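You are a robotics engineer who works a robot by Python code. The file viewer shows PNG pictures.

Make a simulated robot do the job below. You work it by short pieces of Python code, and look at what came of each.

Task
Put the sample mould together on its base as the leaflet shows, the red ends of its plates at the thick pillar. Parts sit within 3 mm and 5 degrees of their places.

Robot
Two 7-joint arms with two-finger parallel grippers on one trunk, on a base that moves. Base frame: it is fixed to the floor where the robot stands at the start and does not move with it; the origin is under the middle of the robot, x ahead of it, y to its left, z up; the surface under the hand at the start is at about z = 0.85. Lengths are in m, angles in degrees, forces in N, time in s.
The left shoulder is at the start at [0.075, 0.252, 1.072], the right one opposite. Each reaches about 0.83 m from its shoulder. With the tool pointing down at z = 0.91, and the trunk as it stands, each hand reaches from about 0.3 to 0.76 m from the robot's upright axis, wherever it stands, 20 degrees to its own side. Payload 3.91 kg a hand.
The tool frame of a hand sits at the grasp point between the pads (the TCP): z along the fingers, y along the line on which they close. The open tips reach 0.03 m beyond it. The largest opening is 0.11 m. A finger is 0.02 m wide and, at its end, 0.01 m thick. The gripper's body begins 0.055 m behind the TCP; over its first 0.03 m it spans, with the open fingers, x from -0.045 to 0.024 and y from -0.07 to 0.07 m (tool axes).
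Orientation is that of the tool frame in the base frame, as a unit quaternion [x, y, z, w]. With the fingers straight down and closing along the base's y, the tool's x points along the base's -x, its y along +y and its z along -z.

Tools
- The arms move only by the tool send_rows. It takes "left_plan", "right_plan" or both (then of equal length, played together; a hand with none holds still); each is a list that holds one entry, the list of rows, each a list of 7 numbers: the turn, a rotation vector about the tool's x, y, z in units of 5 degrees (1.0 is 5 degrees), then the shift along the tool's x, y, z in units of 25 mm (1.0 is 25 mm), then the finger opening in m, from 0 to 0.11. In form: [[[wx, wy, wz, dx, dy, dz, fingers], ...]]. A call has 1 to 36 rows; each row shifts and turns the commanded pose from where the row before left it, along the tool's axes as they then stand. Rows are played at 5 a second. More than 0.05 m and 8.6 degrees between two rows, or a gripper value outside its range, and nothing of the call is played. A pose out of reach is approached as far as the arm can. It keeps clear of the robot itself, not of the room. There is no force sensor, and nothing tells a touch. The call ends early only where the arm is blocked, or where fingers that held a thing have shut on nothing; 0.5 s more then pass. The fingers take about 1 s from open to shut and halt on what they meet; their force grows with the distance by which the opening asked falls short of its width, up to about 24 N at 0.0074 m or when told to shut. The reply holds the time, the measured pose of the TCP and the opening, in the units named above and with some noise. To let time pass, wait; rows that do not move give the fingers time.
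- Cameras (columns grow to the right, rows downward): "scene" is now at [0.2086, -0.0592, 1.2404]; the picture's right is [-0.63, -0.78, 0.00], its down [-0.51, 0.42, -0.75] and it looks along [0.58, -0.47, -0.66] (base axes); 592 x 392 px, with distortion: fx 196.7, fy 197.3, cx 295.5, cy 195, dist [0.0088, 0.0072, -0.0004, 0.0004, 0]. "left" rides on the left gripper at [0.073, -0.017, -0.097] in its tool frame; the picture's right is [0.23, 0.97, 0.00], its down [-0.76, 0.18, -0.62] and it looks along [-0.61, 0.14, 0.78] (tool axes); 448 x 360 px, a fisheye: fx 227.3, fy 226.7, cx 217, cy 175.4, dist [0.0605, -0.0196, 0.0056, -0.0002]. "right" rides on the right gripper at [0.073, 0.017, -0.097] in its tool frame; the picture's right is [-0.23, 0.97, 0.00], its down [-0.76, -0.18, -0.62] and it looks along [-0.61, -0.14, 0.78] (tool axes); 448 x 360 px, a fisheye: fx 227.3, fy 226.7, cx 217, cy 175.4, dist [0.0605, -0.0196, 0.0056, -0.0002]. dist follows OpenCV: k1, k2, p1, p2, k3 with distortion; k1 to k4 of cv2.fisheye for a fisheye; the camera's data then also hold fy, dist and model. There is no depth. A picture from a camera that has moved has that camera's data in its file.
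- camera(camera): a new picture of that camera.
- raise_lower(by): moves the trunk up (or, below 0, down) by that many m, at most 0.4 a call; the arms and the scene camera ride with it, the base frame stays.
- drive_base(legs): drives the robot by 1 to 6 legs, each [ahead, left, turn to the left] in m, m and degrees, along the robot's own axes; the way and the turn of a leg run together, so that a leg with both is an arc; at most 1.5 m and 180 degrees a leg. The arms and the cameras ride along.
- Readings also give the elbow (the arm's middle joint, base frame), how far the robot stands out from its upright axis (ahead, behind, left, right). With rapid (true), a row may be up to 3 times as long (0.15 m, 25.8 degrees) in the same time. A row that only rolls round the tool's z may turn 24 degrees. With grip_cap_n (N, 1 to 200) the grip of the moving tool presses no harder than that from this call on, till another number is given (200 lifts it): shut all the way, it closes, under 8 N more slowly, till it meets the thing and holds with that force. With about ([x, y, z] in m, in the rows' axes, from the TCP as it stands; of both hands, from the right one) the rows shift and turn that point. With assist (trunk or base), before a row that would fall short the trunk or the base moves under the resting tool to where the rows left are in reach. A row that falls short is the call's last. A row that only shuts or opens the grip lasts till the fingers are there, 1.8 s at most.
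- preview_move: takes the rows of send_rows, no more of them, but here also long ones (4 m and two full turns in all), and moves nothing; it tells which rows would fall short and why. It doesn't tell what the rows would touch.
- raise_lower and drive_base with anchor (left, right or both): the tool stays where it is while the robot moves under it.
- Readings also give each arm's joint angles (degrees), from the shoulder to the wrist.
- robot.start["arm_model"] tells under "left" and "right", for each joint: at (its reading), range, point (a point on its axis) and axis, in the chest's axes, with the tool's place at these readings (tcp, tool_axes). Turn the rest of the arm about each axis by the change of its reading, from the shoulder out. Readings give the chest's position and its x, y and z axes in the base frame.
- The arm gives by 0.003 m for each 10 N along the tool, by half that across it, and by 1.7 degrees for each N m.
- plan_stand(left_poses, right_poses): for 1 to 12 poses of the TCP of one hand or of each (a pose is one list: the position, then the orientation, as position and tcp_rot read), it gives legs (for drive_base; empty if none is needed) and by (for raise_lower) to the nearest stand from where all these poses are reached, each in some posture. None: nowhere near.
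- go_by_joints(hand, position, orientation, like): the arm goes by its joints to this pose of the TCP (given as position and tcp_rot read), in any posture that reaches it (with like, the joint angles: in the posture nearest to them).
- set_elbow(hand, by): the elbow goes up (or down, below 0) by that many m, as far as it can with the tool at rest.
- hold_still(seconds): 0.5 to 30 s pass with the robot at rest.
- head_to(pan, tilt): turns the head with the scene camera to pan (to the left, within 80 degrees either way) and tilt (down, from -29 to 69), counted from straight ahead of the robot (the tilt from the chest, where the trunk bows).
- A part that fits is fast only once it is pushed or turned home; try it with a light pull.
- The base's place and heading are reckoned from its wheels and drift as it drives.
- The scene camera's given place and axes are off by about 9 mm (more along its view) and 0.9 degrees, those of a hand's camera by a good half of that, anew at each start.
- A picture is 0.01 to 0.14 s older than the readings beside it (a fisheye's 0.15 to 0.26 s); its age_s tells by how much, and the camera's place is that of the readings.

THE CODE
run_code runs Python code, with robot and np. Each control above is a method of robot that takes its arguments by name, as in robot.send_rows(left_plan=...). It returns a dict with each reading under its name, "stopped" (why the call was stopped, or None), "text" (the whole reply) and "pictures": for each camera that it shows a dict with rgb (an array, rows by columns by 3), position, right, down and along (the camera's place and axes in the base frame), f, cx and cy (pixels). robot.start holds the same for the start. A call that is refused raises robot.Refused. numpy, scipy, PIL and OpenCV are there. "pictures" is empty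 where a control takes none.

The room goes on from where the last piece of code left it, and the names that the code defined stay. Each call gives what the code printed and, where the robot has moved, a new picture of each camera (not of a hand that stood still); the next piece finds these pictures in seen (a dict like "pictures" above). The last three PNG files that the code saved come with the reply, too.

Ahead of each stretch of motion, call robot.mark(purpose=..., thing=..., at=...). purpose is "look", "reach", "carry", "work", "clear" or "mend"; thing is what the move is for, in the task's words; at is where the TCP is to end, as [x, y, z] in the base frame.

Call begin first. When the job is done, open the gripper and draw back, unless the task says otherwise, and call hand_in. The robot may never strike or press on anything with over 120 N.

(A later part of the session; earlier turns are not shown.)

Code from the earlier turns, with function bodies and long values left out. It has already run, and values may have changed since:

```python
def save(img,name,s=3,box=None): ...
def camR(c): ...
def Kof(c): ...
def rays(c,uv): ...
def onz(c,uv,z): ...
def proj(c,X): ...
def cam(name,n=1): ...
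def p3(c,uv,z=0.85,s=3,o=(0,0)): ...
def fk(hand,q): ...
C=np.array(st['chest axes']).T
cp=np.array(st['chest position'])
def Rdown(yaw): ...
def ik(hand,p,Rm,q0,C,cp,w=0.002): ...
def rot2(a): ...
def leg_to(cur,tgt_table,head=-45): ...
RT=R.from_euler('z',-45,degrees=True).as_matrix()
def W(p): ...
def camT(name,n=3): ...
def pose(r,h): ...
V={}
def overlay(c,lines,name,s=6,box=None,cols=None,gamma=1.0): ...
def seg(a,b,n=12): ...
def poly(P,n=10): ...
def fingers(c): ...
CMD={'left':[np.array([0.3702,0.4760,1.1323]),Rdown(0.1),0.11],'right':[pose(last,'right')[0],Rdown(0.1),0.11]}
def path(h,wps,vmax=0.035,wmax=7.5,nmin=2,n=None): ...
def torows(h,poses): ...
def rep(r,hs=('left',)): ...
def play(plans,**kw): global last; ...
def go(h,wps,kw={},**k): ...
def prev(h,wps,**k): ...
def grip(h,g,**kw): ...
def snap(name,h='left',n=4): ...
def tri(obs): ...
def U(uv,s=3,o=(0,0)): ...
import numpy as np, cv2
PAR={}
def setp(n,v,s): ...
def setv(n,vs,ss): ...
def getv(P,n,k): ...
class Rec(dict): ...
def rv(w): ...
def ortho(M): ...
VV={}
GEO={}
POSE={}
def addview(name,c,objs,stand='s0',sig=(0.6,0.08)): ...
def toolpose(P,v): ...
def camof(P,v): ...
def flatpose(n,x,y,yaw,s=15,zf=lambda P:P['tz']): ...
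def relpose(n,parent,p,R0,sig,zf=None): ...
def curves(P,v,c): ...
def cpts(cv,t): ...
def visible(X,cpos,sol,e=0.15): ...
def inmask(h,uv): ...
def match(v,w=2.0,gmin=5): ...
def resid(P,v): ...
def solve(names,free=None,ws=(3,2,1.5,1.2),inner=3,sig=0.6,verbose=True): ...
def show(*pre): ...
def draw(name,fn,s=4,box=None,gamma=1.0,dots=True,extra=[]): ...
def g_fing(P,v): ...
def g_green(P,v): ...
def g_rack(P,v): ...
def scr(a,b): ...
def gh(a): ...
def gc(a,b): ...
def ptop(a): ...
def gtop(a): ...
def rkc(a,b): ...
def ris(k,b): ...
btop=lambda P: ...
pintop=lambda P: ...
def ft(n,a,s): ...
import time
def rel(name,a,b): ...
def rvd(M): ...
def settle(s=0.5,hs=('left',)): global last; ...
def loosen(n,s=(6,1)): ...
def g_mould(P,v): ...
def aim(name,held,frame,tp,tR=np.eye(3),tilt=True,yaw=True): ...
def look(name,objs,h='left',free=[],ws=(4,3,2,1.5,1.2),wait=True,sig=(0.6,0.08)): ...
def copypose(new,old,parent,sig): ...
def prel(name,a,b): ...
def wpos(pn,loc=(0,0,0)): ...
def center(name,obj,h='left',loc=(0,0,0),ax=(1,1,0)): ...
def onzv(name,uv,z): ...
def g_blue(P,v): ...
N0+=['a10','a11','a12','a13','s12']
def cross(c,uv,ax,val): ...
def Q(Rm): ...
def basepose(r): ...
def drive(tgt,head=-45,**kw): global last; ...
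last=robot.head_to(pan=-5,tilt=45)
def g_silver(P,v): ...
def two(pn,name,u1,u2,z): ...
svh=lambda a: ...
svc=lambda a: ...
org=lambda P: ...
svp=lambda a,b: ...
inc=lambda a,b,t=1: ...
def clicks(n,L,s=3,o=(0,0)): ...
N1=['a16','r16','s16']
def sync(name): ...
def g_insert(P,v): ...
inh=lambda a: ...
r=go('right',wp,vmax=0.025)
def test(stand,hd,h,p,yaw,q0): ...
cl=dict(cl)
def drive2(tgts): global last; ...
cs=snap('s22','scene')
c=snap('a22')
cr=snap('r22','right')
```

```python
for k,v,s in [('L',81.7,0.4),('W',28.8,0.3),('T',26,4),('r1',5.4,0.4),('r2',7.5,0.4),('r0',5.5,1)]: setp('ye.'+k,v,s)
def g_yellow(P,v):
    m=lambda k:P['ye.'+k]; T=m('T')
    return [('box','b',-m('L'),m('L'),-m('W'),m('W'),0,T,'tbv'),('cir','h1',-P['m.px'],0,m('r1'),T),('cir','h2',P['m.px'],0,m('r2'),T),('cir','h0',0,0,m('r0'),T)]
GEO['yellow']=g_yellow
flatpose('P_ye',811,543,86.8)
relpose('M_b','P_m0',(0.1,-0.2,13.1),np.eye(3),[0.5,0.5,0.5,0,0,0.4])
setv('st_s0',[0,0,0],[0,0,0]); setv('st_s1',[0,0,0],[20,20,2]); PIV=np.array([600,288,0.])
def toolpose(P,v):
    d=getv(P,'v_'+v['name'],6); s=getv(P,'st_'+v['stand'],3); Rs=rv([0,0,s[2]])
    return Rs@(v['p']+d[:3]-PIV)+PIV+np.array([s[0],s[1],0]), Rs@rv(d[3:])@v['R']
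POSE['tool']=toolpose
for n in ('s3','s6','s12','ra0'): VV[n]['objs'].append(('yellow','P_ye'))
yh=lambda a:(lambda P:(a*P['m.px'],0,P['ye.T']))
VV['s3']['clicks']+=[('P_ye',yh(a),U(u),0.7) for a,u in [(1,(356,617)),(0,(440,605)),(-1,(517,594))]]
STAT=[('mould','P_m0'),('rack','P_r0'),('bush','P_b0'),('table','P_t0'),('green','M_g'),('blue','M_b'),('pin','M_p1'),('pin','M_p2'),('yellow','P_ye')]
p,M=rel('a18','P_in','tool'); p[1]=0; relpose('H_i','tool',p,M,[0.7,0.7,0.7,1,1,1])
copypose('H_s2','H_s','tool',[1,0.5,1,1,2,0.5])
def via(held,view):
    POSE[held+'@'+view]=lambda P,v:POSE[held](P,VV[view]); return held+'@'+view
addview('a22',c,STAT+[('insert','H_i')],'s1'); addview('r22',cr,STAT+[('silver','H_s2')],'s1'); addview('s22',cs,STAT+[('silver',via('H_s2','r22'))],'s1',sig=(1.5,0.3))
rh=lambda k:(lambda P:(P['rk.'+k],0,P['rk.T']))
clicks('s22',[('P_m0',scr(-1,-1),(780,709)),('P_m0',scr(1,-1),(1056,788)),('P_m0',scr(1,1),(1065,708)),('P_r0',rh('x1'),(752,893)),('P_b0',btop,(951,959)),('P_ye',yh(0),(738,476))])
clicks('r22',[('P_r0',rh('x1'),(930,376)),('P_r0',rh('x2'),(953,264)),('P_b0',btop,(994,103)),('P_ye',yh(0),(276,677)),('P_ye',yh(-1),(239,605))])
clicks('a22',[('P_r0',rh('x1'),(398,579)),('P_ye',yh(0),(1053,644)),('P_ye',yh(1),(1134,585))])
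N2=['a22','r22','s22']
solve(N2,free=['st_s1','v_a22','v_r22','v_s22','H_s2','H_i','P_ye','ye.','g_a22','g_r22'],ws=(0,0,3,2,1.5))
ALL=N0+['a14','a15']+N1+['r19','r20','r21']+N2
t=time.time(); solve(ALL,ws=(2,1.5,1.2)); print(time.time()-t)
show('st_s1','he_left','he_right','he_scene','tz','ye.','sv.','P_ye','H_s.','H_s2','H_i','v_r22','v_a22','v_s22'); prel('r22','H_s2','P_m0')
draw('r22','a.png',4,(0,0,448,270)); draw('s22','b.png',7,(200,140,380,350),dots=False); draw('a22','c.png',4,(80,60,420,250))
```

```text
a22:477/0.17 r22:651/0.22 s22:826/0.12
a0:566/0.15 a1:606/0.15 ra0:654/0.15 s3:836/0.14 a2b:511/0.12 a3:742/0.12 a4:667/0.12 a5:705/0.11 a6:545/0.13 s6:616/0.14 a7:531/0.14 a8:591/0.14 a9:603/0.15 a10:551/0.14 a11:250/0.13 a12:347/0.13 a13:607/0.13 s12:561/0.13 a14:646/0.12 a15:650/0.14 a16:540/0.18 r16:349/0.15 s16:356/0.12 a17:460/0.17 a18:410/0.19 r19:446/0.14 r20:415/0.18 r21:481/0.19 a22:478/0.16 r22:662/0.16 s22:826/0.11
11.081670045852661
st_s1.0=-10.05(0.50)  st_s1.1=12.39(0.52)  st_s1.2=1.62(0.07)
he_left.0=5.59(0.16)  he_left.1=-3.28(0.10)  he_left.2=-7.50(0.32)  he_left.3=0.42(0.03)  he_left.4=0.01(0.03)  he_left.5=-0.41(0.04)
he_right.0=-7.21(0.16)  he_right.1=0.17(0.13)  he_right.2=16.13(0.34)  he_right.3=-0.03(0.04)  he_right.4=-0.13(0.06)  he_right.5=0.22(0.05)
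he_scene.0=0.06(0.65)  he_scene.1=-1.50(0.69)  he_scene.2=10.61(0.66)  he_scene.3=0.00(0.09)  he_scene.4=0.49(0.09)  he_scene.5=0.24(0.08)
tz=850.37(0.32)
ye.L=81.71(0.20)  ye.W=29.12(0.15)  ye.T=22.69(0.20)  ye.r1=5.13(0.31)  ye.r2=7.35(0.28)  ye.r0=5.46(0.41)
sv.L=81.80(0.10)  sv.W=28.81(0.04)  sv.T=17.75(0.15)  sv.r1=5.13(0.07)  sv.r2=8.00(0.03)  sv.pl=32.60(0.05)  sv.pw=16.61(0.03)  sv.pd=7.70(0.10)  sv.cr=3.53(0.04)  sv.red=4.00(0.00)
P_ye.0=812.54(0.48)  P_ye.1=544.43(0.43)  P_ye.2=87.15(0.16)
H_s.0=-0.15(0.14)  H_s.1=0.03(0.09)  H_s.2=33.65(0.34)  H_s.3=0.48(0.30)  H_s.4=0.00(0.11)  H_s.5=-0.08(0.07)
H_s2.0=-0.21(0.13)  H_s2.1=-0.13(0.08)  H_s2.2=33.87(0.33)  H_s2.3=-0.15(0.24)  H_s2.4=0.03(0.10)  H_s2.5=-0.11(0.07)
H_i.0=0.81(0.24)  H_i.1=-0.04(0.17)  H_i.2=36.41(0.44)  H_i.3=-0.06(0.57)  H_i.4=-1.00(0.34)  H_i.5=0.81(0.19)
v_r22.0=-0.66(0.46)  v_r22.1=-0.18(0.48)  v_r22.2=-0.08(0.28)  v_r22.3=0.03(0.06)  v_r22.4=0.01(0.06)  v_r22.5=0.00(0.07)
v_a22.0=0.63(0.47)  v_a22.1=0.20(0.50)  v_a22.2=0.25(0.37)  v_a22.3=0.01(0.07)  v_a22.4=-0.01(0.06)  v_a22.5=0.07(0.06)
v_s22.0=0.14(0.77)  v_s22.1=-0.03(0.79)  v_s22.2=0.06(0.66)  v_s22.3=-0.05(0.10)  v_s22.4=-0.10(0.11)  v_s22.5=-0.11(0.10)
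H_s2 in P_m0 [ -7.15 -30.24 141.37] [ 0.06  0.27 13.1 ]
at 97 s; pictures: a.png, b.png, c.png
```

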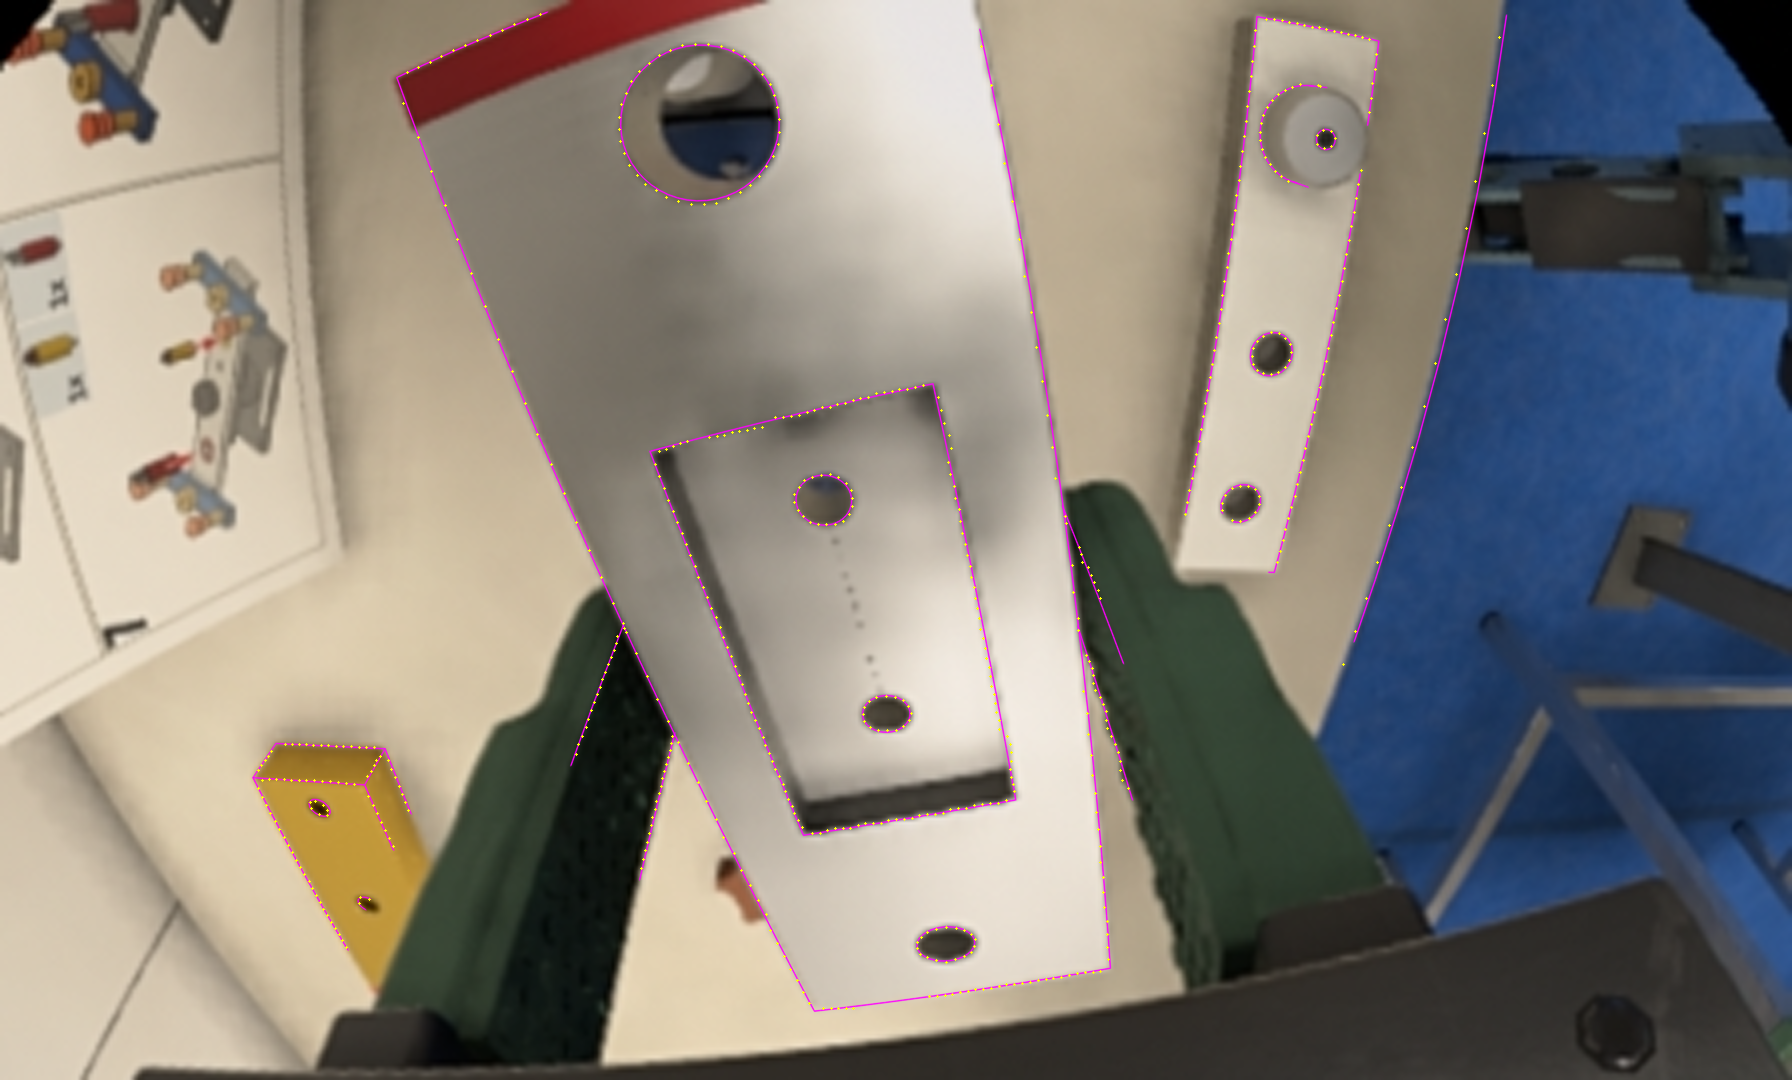

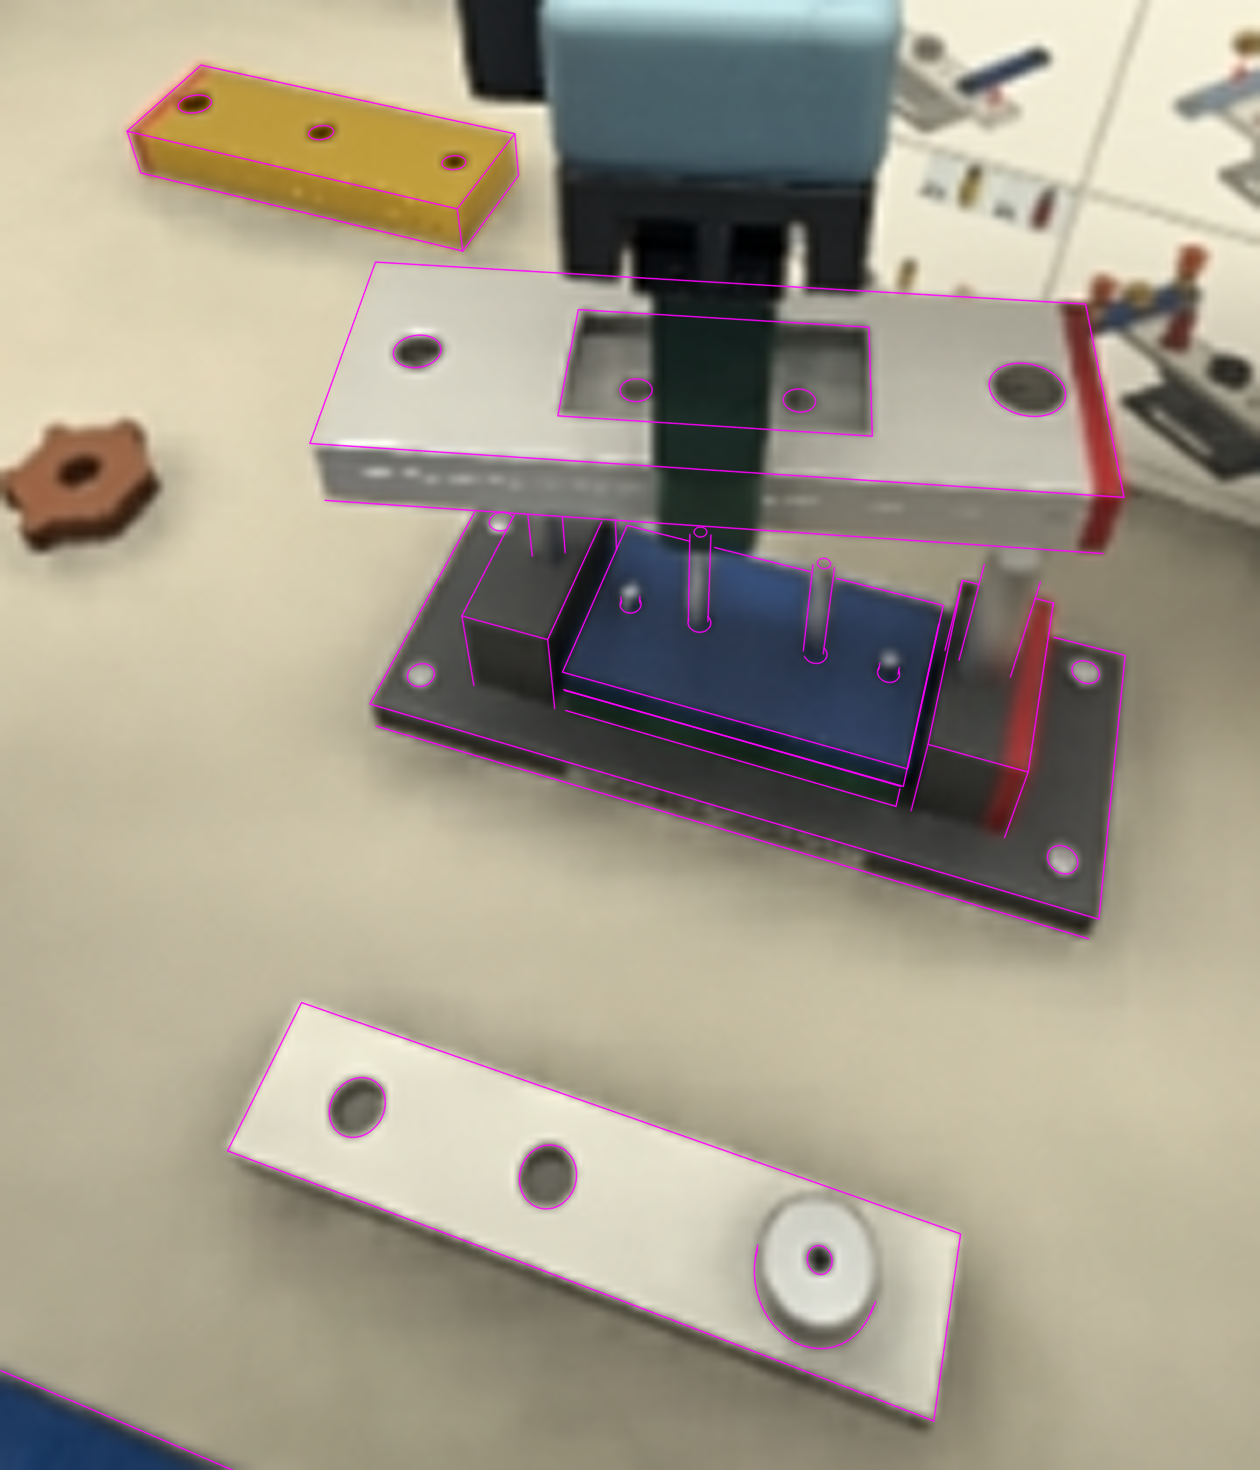

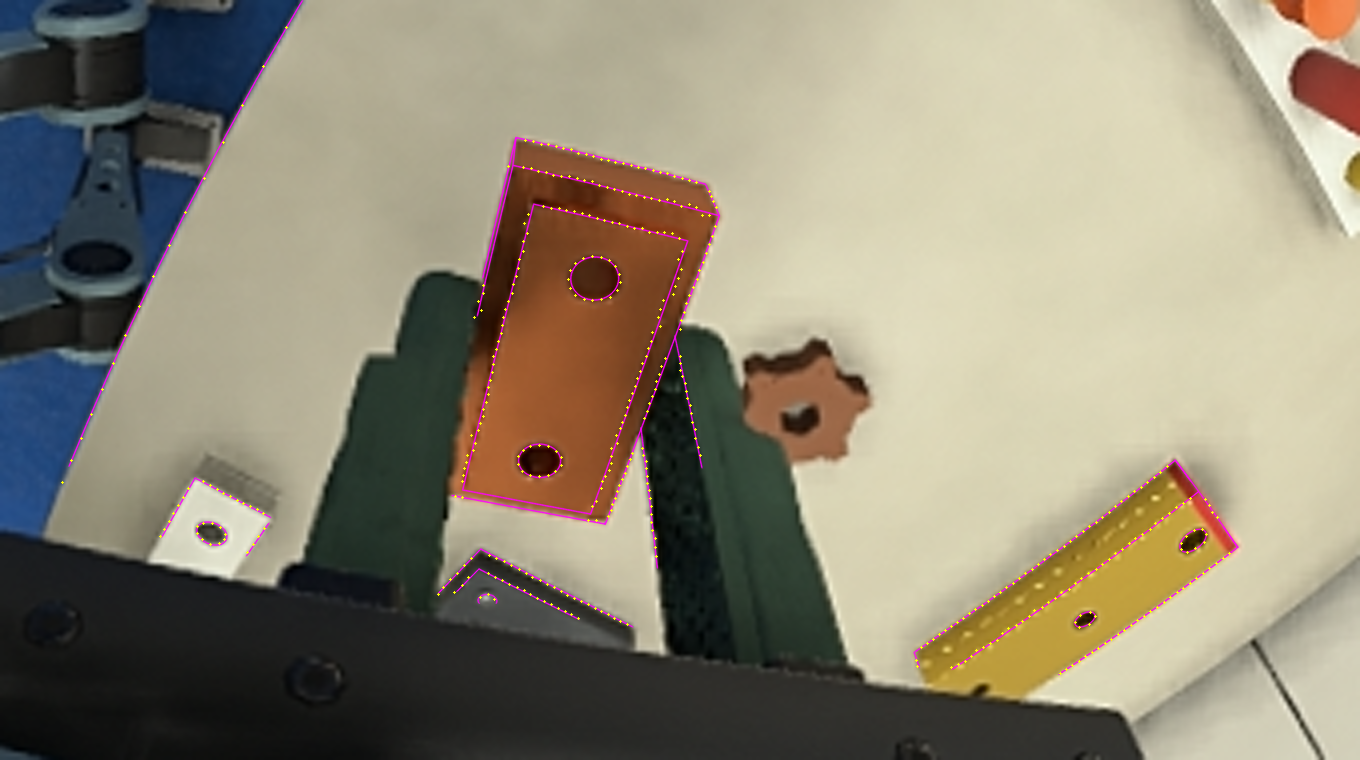

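```python
STAND='s1'
def stT():
    s=getv(PAR,'st_'+STAND,3); Rs=rv([0,0,s[2]]); return Rs,(PIV+np.array([s[0],s[1],0])-Rs@PIV)/1000
def Wm(p): Rs,t=stT(); return W(Rs.T@(np.array(p,float)-t))
def rep(r,hs=('left',)):
    Rs,t=stT(); print('t',r['time'],'stopped:',r['stopped'],'base',r['robot x, y, heading'],[l for l in r['text'].split('\n') if 'reach' in l or 'block' in l])
    for h in hs:
        p,Rm=pose(r,h); p=Rs@p+t; Rm=Rs@Rm; print(h,'at',p,'err mm',((p-CMD[h][0])*1000).round(1),'rot err',rvd(Rm@CMD[h][1].T).round(2),'grip',r[h+'_grip_width'],'q',r[h+'_joint angles'],'elbow',(Rs@RT.T@r[h+'_elbow']+t).round(2))
def look(name,objs,h='left',free=[],ws=(4,3,2,1.5,1.2),wait=True,sig=(0.6,0.08)):
    if wait: settle(hs=(h,))
    c=snap(name,h); addview(name,c,objs,STAND,sig=sig); solve([name],free=['v_'+name,'g_'+name]+list(free),ws=ws); show('v_'+name+'.'); return c
def ok(plans):
    t=robot.preview_move(**{h+'_plan':[torows(h,ps)] for h,ps in plans.items()})['text']; assert t.strip()=='every row is in reach',t
def go(h,wps,kw={},**k):
    pl={h:path(h,wps,**k)}; ok(pl); return play(pl,**kw)
sync('r22'); sync('a22')
A=aim('r22','H_s2','P_m0',(0,0,93),tilt=0.8)
r=go('right',[A+(0,)],vmax=0.02,wmax=5)
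c=look('r23',STAT+[('silver','H_s2')],'right'); cs=look('s23',STAT+[('silver',via('H_s2','r23'))],'scene',wait=False,sig=(1.5,0.3))
prel('r23','H_s2','P_m0'); ALL+=['r23','s23']; solve(ALL,ws=(1.5,1.2),verbose=False); prel('r23','H_s2','P_m0')
def circ(pn,v,c,r): p,M=POSE[pn](PAR,VV[v]); return cpts((1,p,M,c,r),np.linspace(0,1,40))
draw('r23','a.png',4,(0,0,448,270)); draw('s23','b.png',10,(235,180,375,290),dots=False)
draw('r23','c.png',16,(145,0,205,60),dots=False,extra=[circ('P_m0','r23',(65.8,0,82.7),5.4),circ('P_m0','r23',(65.8,0,78.7),7.4),circ('H_s2','r23',(65.8,0,0),8)])
```

```text
t 97.9 stopped: None base [0.2181, 0.0097, -23.7] []
right at [0.5994 0.2877 0.9895] err mm [ 0.3 -0.7  0.6] rot err [-0.04  0.06  0.15] grip 0.0579 q [127.1, 21.8, -78.2, 101.1, -82.1, 102.8, -166.1] elbow [ 0.64 -0.01  1.11]
t 98.4 stopped: None base [0.2181, 0.0097, -23.7] []
right at [0.5993 0.2878 0.9897] err mm [ 0.2 -0.7  0.8] rot err [-0.04  0.06  0.15] grip 0.0579 q [127.1, 21.8, -78.2, 101.1, -82.1, 102.9, -166.2] elbow [ 0.64 -0.01  1.11]
r23 cam in cmd frame [ 84.4   8.8 -98.7]
r23:604/0.20
v_r23.0=0.46(0.20)  v_r23.1=-0.24(0.27)  v_r23.2=-0.11(0.29)  v_r23.3=-0.02(0.07)  v_r23.4=0.00(0.07)  v_r23.5=-0.01(0.06)
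s23:773/0.12
v_s23.0=0.67(0.42)  v_s23.1=-0.26(0.48)  v_s23.2=0.70(0.29)  v_s23.3=-0.03(0.07)  v_s23.4=0.00(0.07)  v_s23.5=-0.12(0.03)
H_s2 in P_m0 [ 0.26  0.58 93.37] [-0.04 -0.    0.14]
H_s2 in P_m0 [ 0.27  0.49 93.07] [0.11 0.04 0.11]
at 98 s; pictures: scene, right, a.png, b.png, c.png
```

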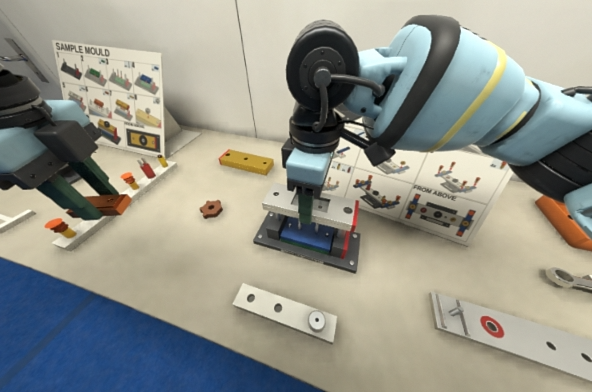

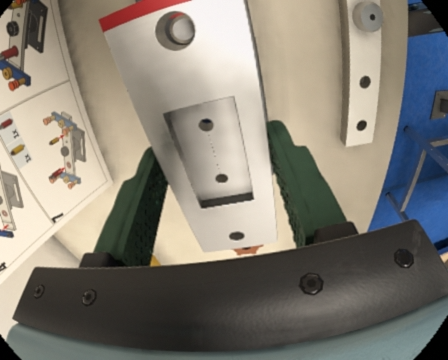

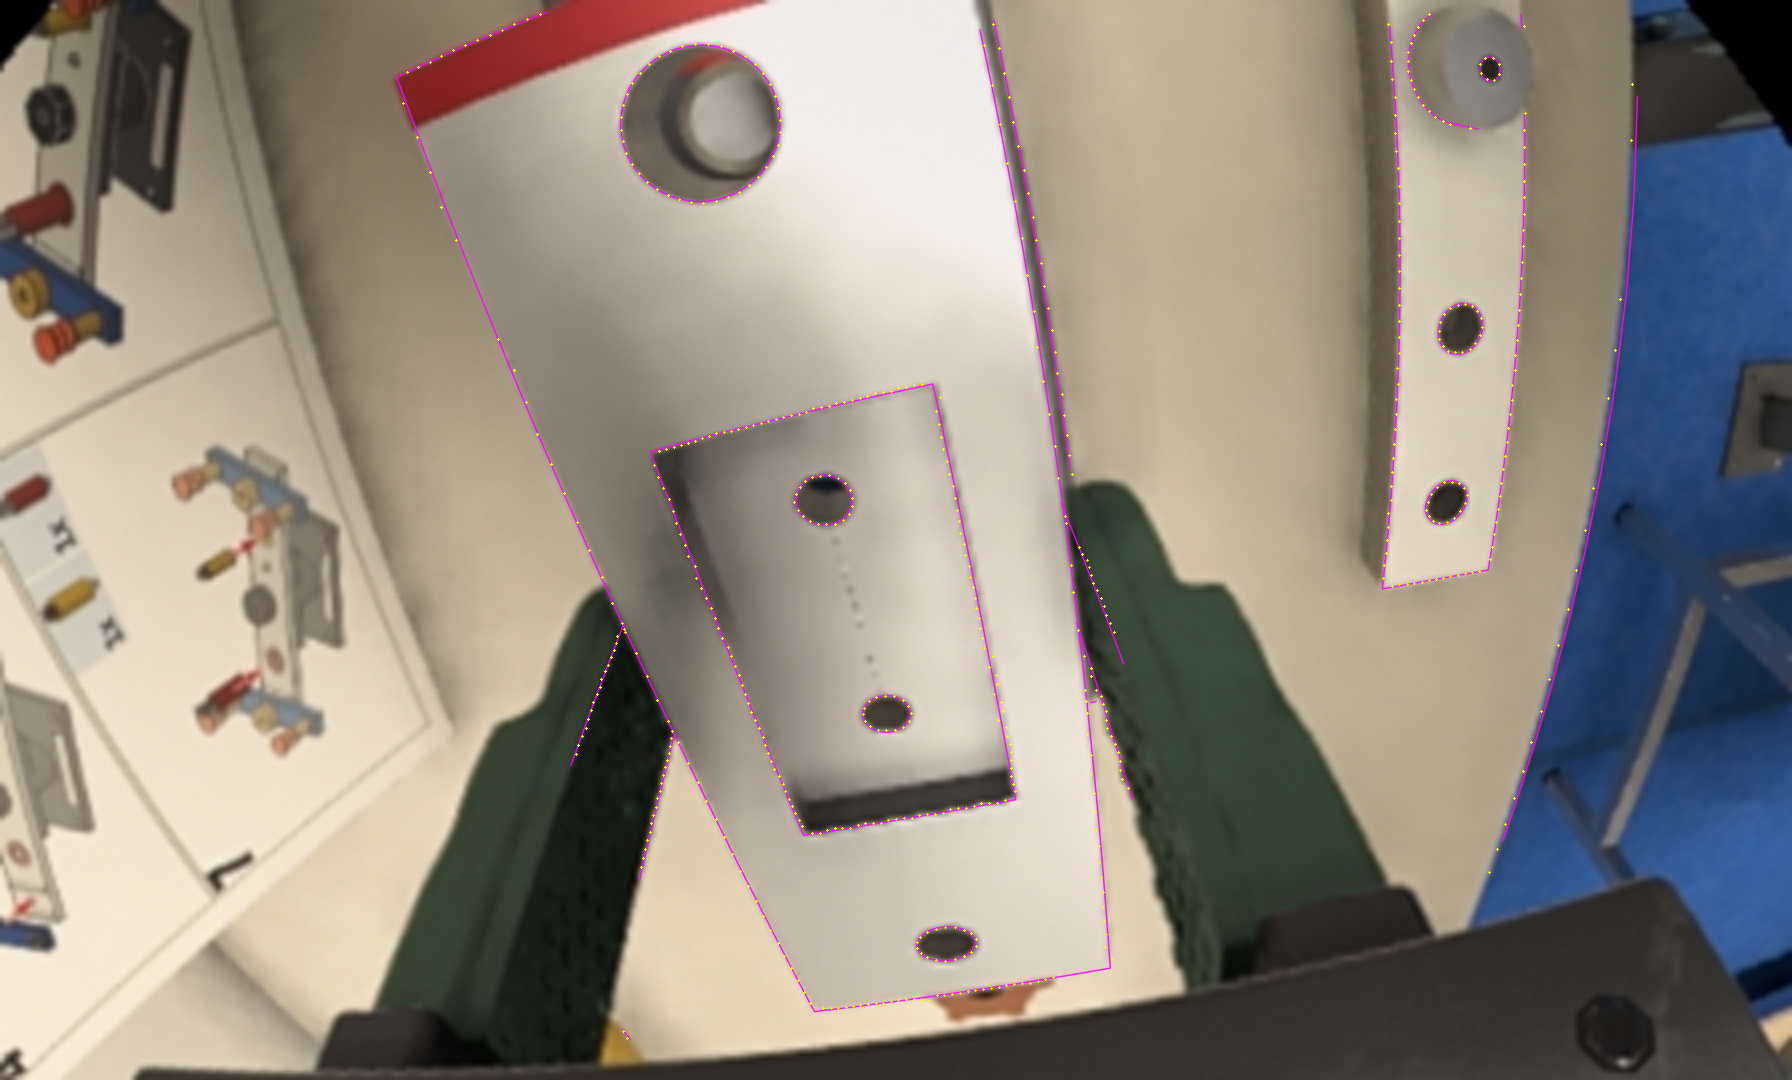

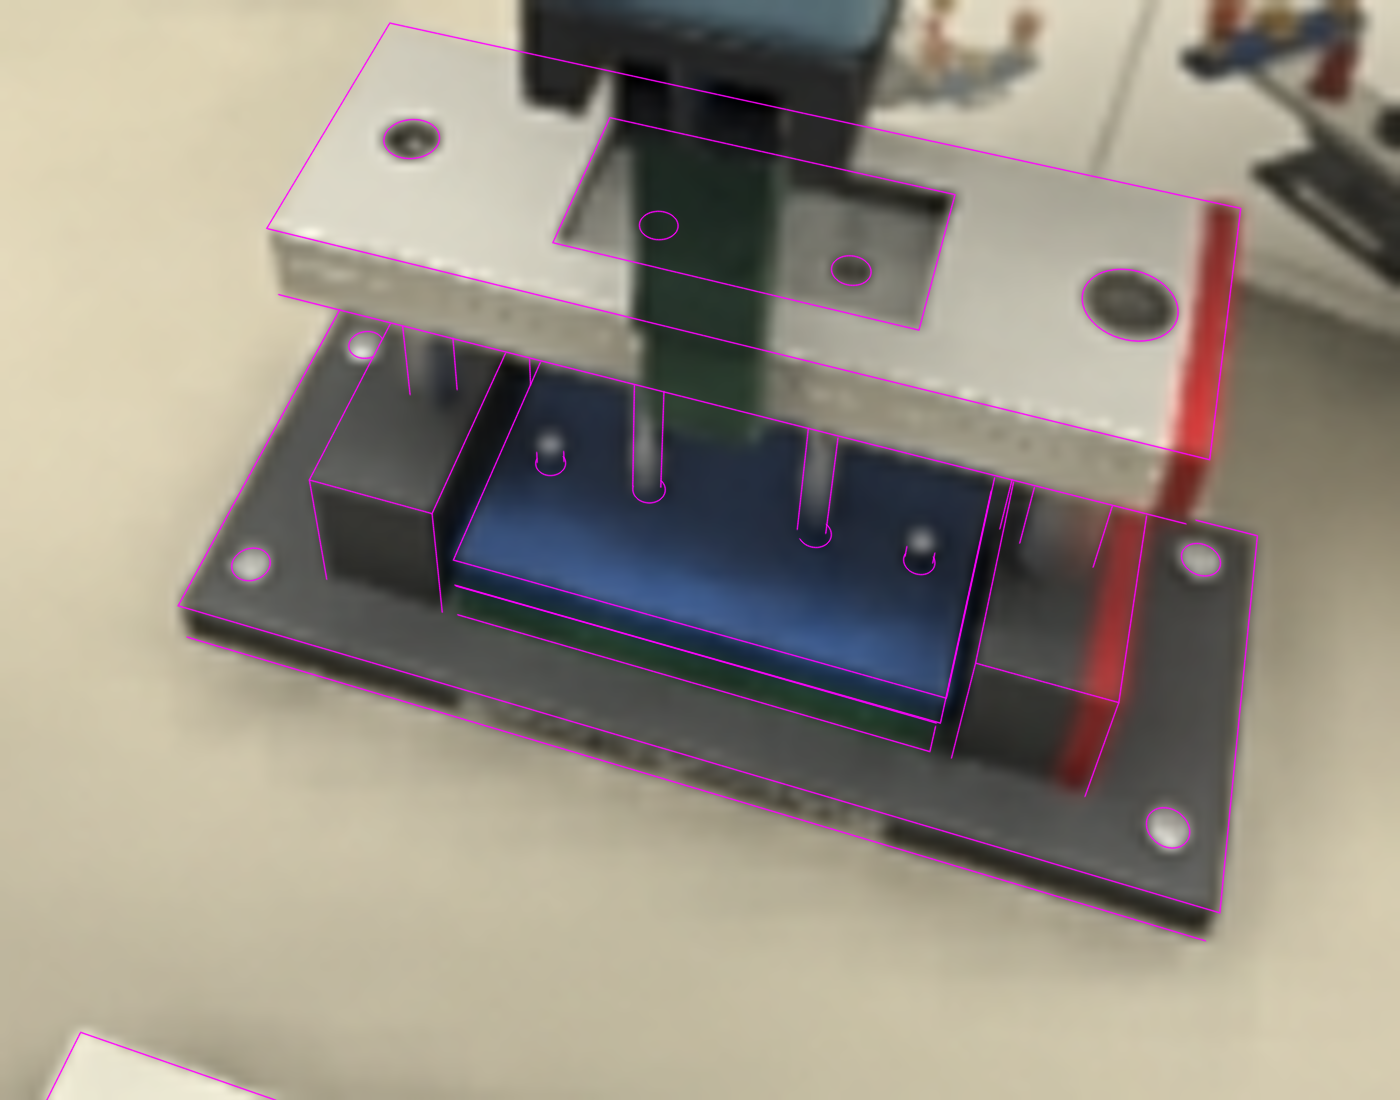

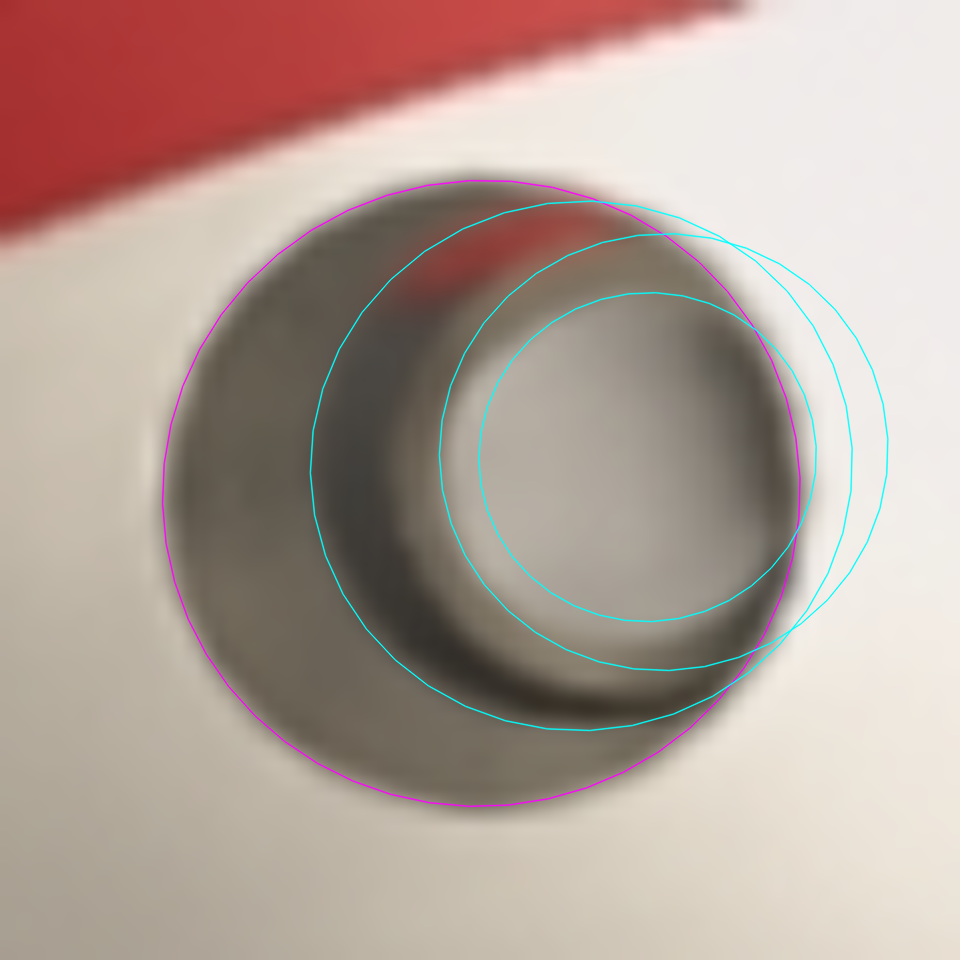

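```python
k=dict(yaw=0.7,tilt=0)
A=aim('r23','H_s2','P_m0',(0,0.1,90),**k); B=aim('r23','H_s2','P_m0',(0,0.1,69),**k)
r=go('right',[A+(0,),B+(0,)],vmax=0.004)
copypose('H_s3','H_s2','tool',[1,0.5,3,1,3,0.5])
c=look('r24',STAT+[('silver','H_s3')],'right',free=['H_s3']); show('H_s2','H_s3'); prel('r24','H_s3','P_m0')
draw('r24','a.png',4,(0,0,448,270),extra=[circ('P_m0','r24',(65.8,0,86.7),5.5),circ('P_m0','r24',(-65.8,0,82.7),3)])
```

```text
t 100.3 stopped: None base [0.2181, 0.0096, -23.7] []
right at [0.599  0.288  0.9664] err mm [ 0.2 -0.7  1.6] rot err [-0.12 -0.15  0.12] grip 0.0579 q [124.9, 22.2, -79.6, 102.5, -84.6, 101.1, -165.6] elbow [ 0.64 -0.01  1.1 ]
t 100.8 stopped: None base [0.2181, 0.0097, -23.7] []
right at [0.599  0.288  0.9664] err mm [ 0.2 -0.7  1.6] rot err [-0.23 -0.11  0.22] grip 0.0579 q [124.9, 22.2, -79.6, 102.5, -84.6, 101.1, -165.7] elbow [ 0.64 -0.01  1.1 ]
r24 cam in cmd frame [ 84.5   8.7 -99.1]
r24:587/0.18
v_r24.0=0.13(0.18)  v_r24.1=0.13(0.26)  v_r24.2=-0.64(0.28)  v_r24.3=-0.02(0.07)  v_r24.4=-0.03(0.07)  v_r24.5=-0.05(0.06)
H_s2.0=-0.26(0.13)  H_s2.1=-0.17(0.06)  H_s2.2=33.88(0.32)  H_s2.3=-0.01(0.18)  H_s2.4=0.02(0.08)  H_s2.5=-0.09(0.06)
H_s3.0=-0.27(0.05)  H_s3.1=-0.18(0.08)  H_s3.2=33.88(0.09)  H_s3.3=0.32(0.31)  H_s3.4=0.00(0.09)  H_s3.5=-0.03(0.05)
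H_s3 in P_m0 [-0.09  0.28 69.26] [ 0.61 -0.11  0.04]
at 101 s; pictures: scene, right, a.png
```

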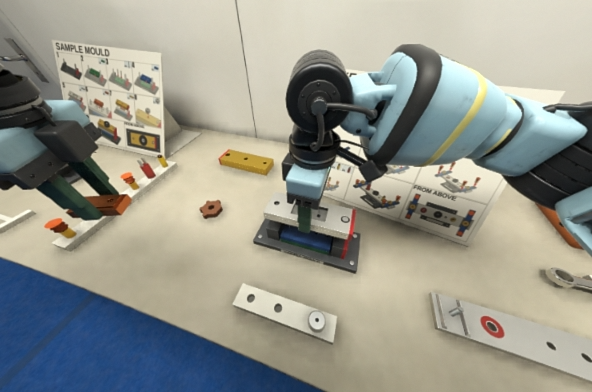

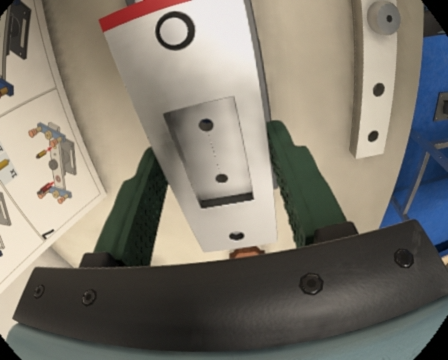

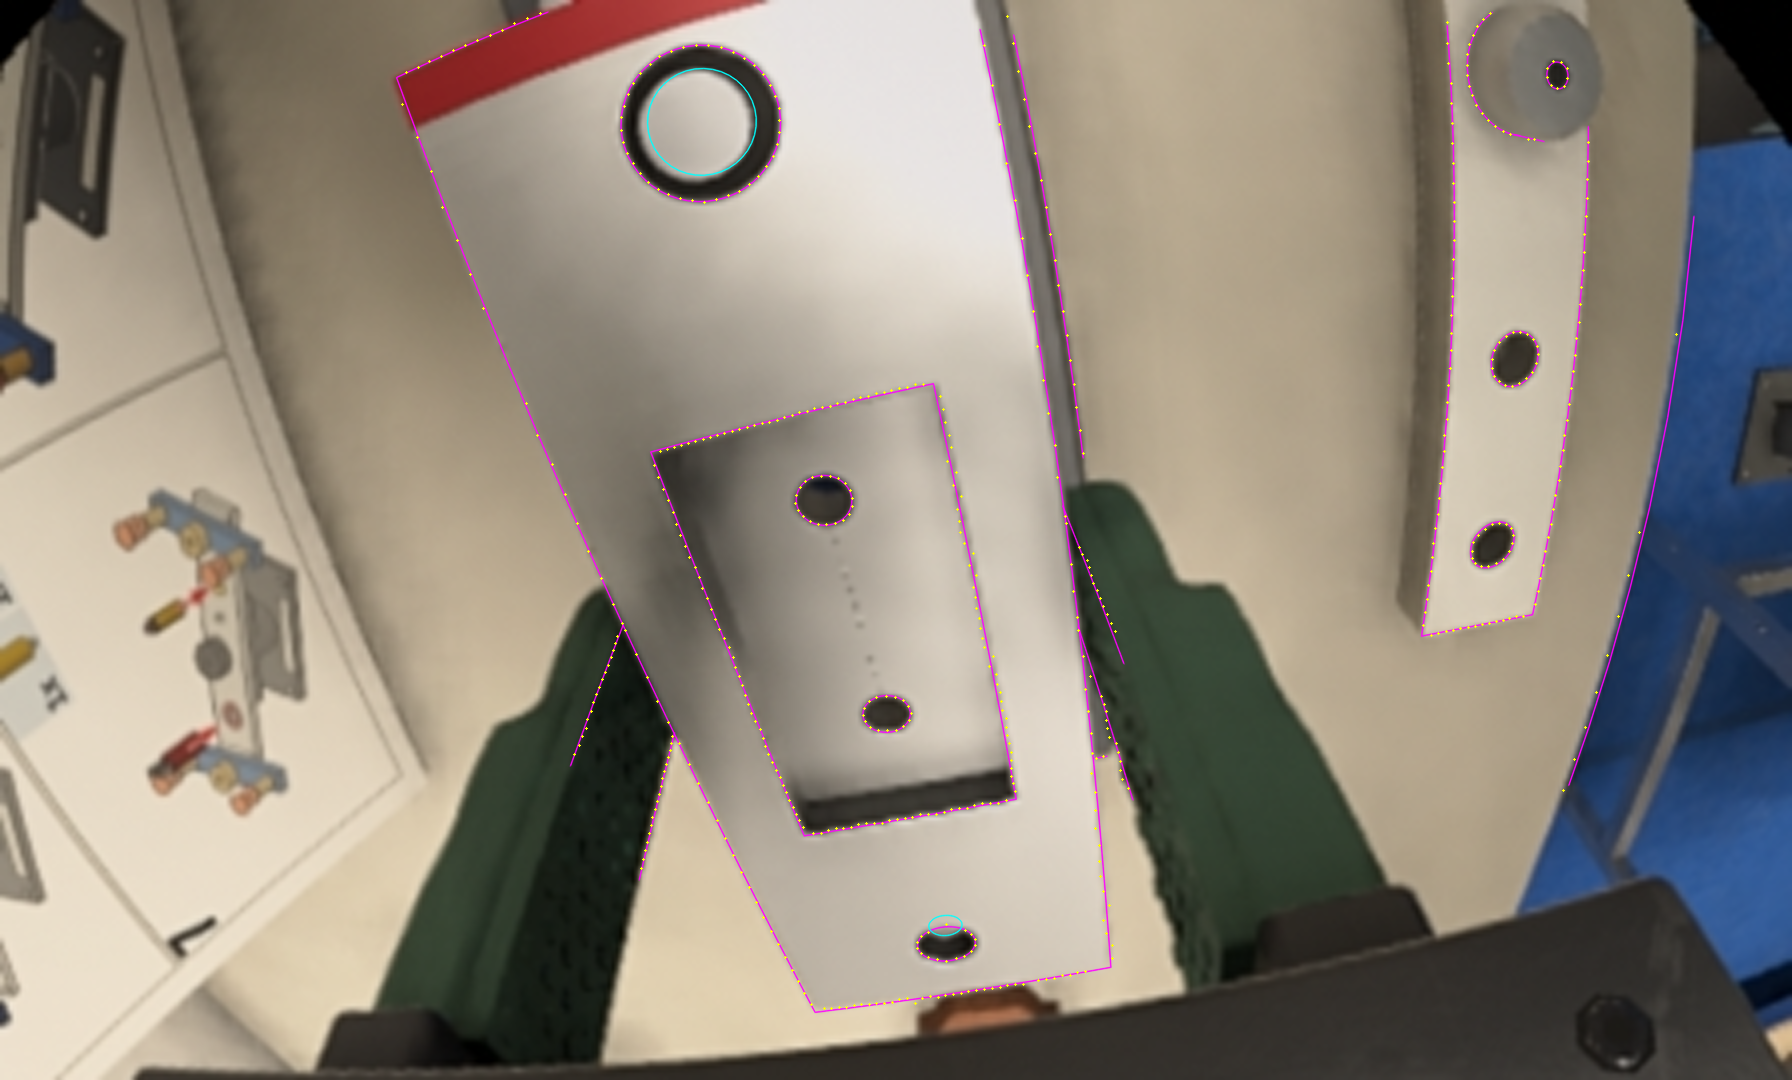

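```python
k=dict(yaw=0,tilt=0)
B=aim('r24','H_s3','P_m0',(0,0.15,35.8),**k)
r=go('right',[B+(0,)],vmax=0.005)
setp('m.pH2',86.7,1)
_gm=g_mould
GEO['mould']=lambda P,v:[q for q in _gm(P,v) if q[1]!='p2']+[('cyl','p2',P['m.px'],0,P['m.pr2'],P['m.rH'],P['m.pH2']-3,'v'),('cir','pt2',P['m.px'],0,P['m.pr2']-P['m.ch'],P['m.pH2'])]
copypose('H_s4','H_s3','tool',[1,0.5,3,1,3,0.5])
c=look('r25',STAT+[('silver','H_s4')],'right',free=['H_s4']); show('H_s4'); prel('r25','H_s4','P_m0')
draw('r25','a.png',4,(0,0,448,270),dots=False)
```

```text
t 102.8 stopped: None base [0.2181, 0.0096, -23.7] []
right at [0.5993 0.2878 0.9335] err mm [ 0.7 -0.9  2.2] rot err [-0.04  0.06 -0.14] grip 0.0579 q [121.7, 22.7, -81.4, 103.6, -87.9, 98.6, -165.6] elbow [ 0.64 -0.01  1.08]
t 103.3 stopped: None base [0.2181, 0.0097, -23.7] []
right at [0.5993 0.2878 0.9335] err mm [ 0.7 -0.9  2.2] rot err [-0.04  0.06 -0.14] grip 0.0579 q [121.8, 22.7, -81.5, 103.6, -87.9, 98.6, -165.5] elbow [ 0.64 -0.01  1.08]
r25 cam in cmd frame [ 84.1   8.6 -99.3]
r25:616/0.19
v_r25.0=-0.24(0.05)  v_r25.1=-0.03(0.06)  v_r25.2=-0.43(0.21)  v_r25.3=0.04(0.05)  v_r25.4=-0.10(0.06)  v_r25.5=-0.00(0.03)
H_s4.0=-0.17(0.07)  H_s4.1=-0.23(0.09)  H_s4.2=33.79(0.10)  H_s4.3=0.38(0.33)  H_s4.4=0.12(0.10)  H_s4.5=0.00(0.05)
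H_s4 in P_m0 [-0.16  0.19 36.57] [ 0.96  0.02 -0.16]
at 103 s; pictures: scene, right, a.png
```

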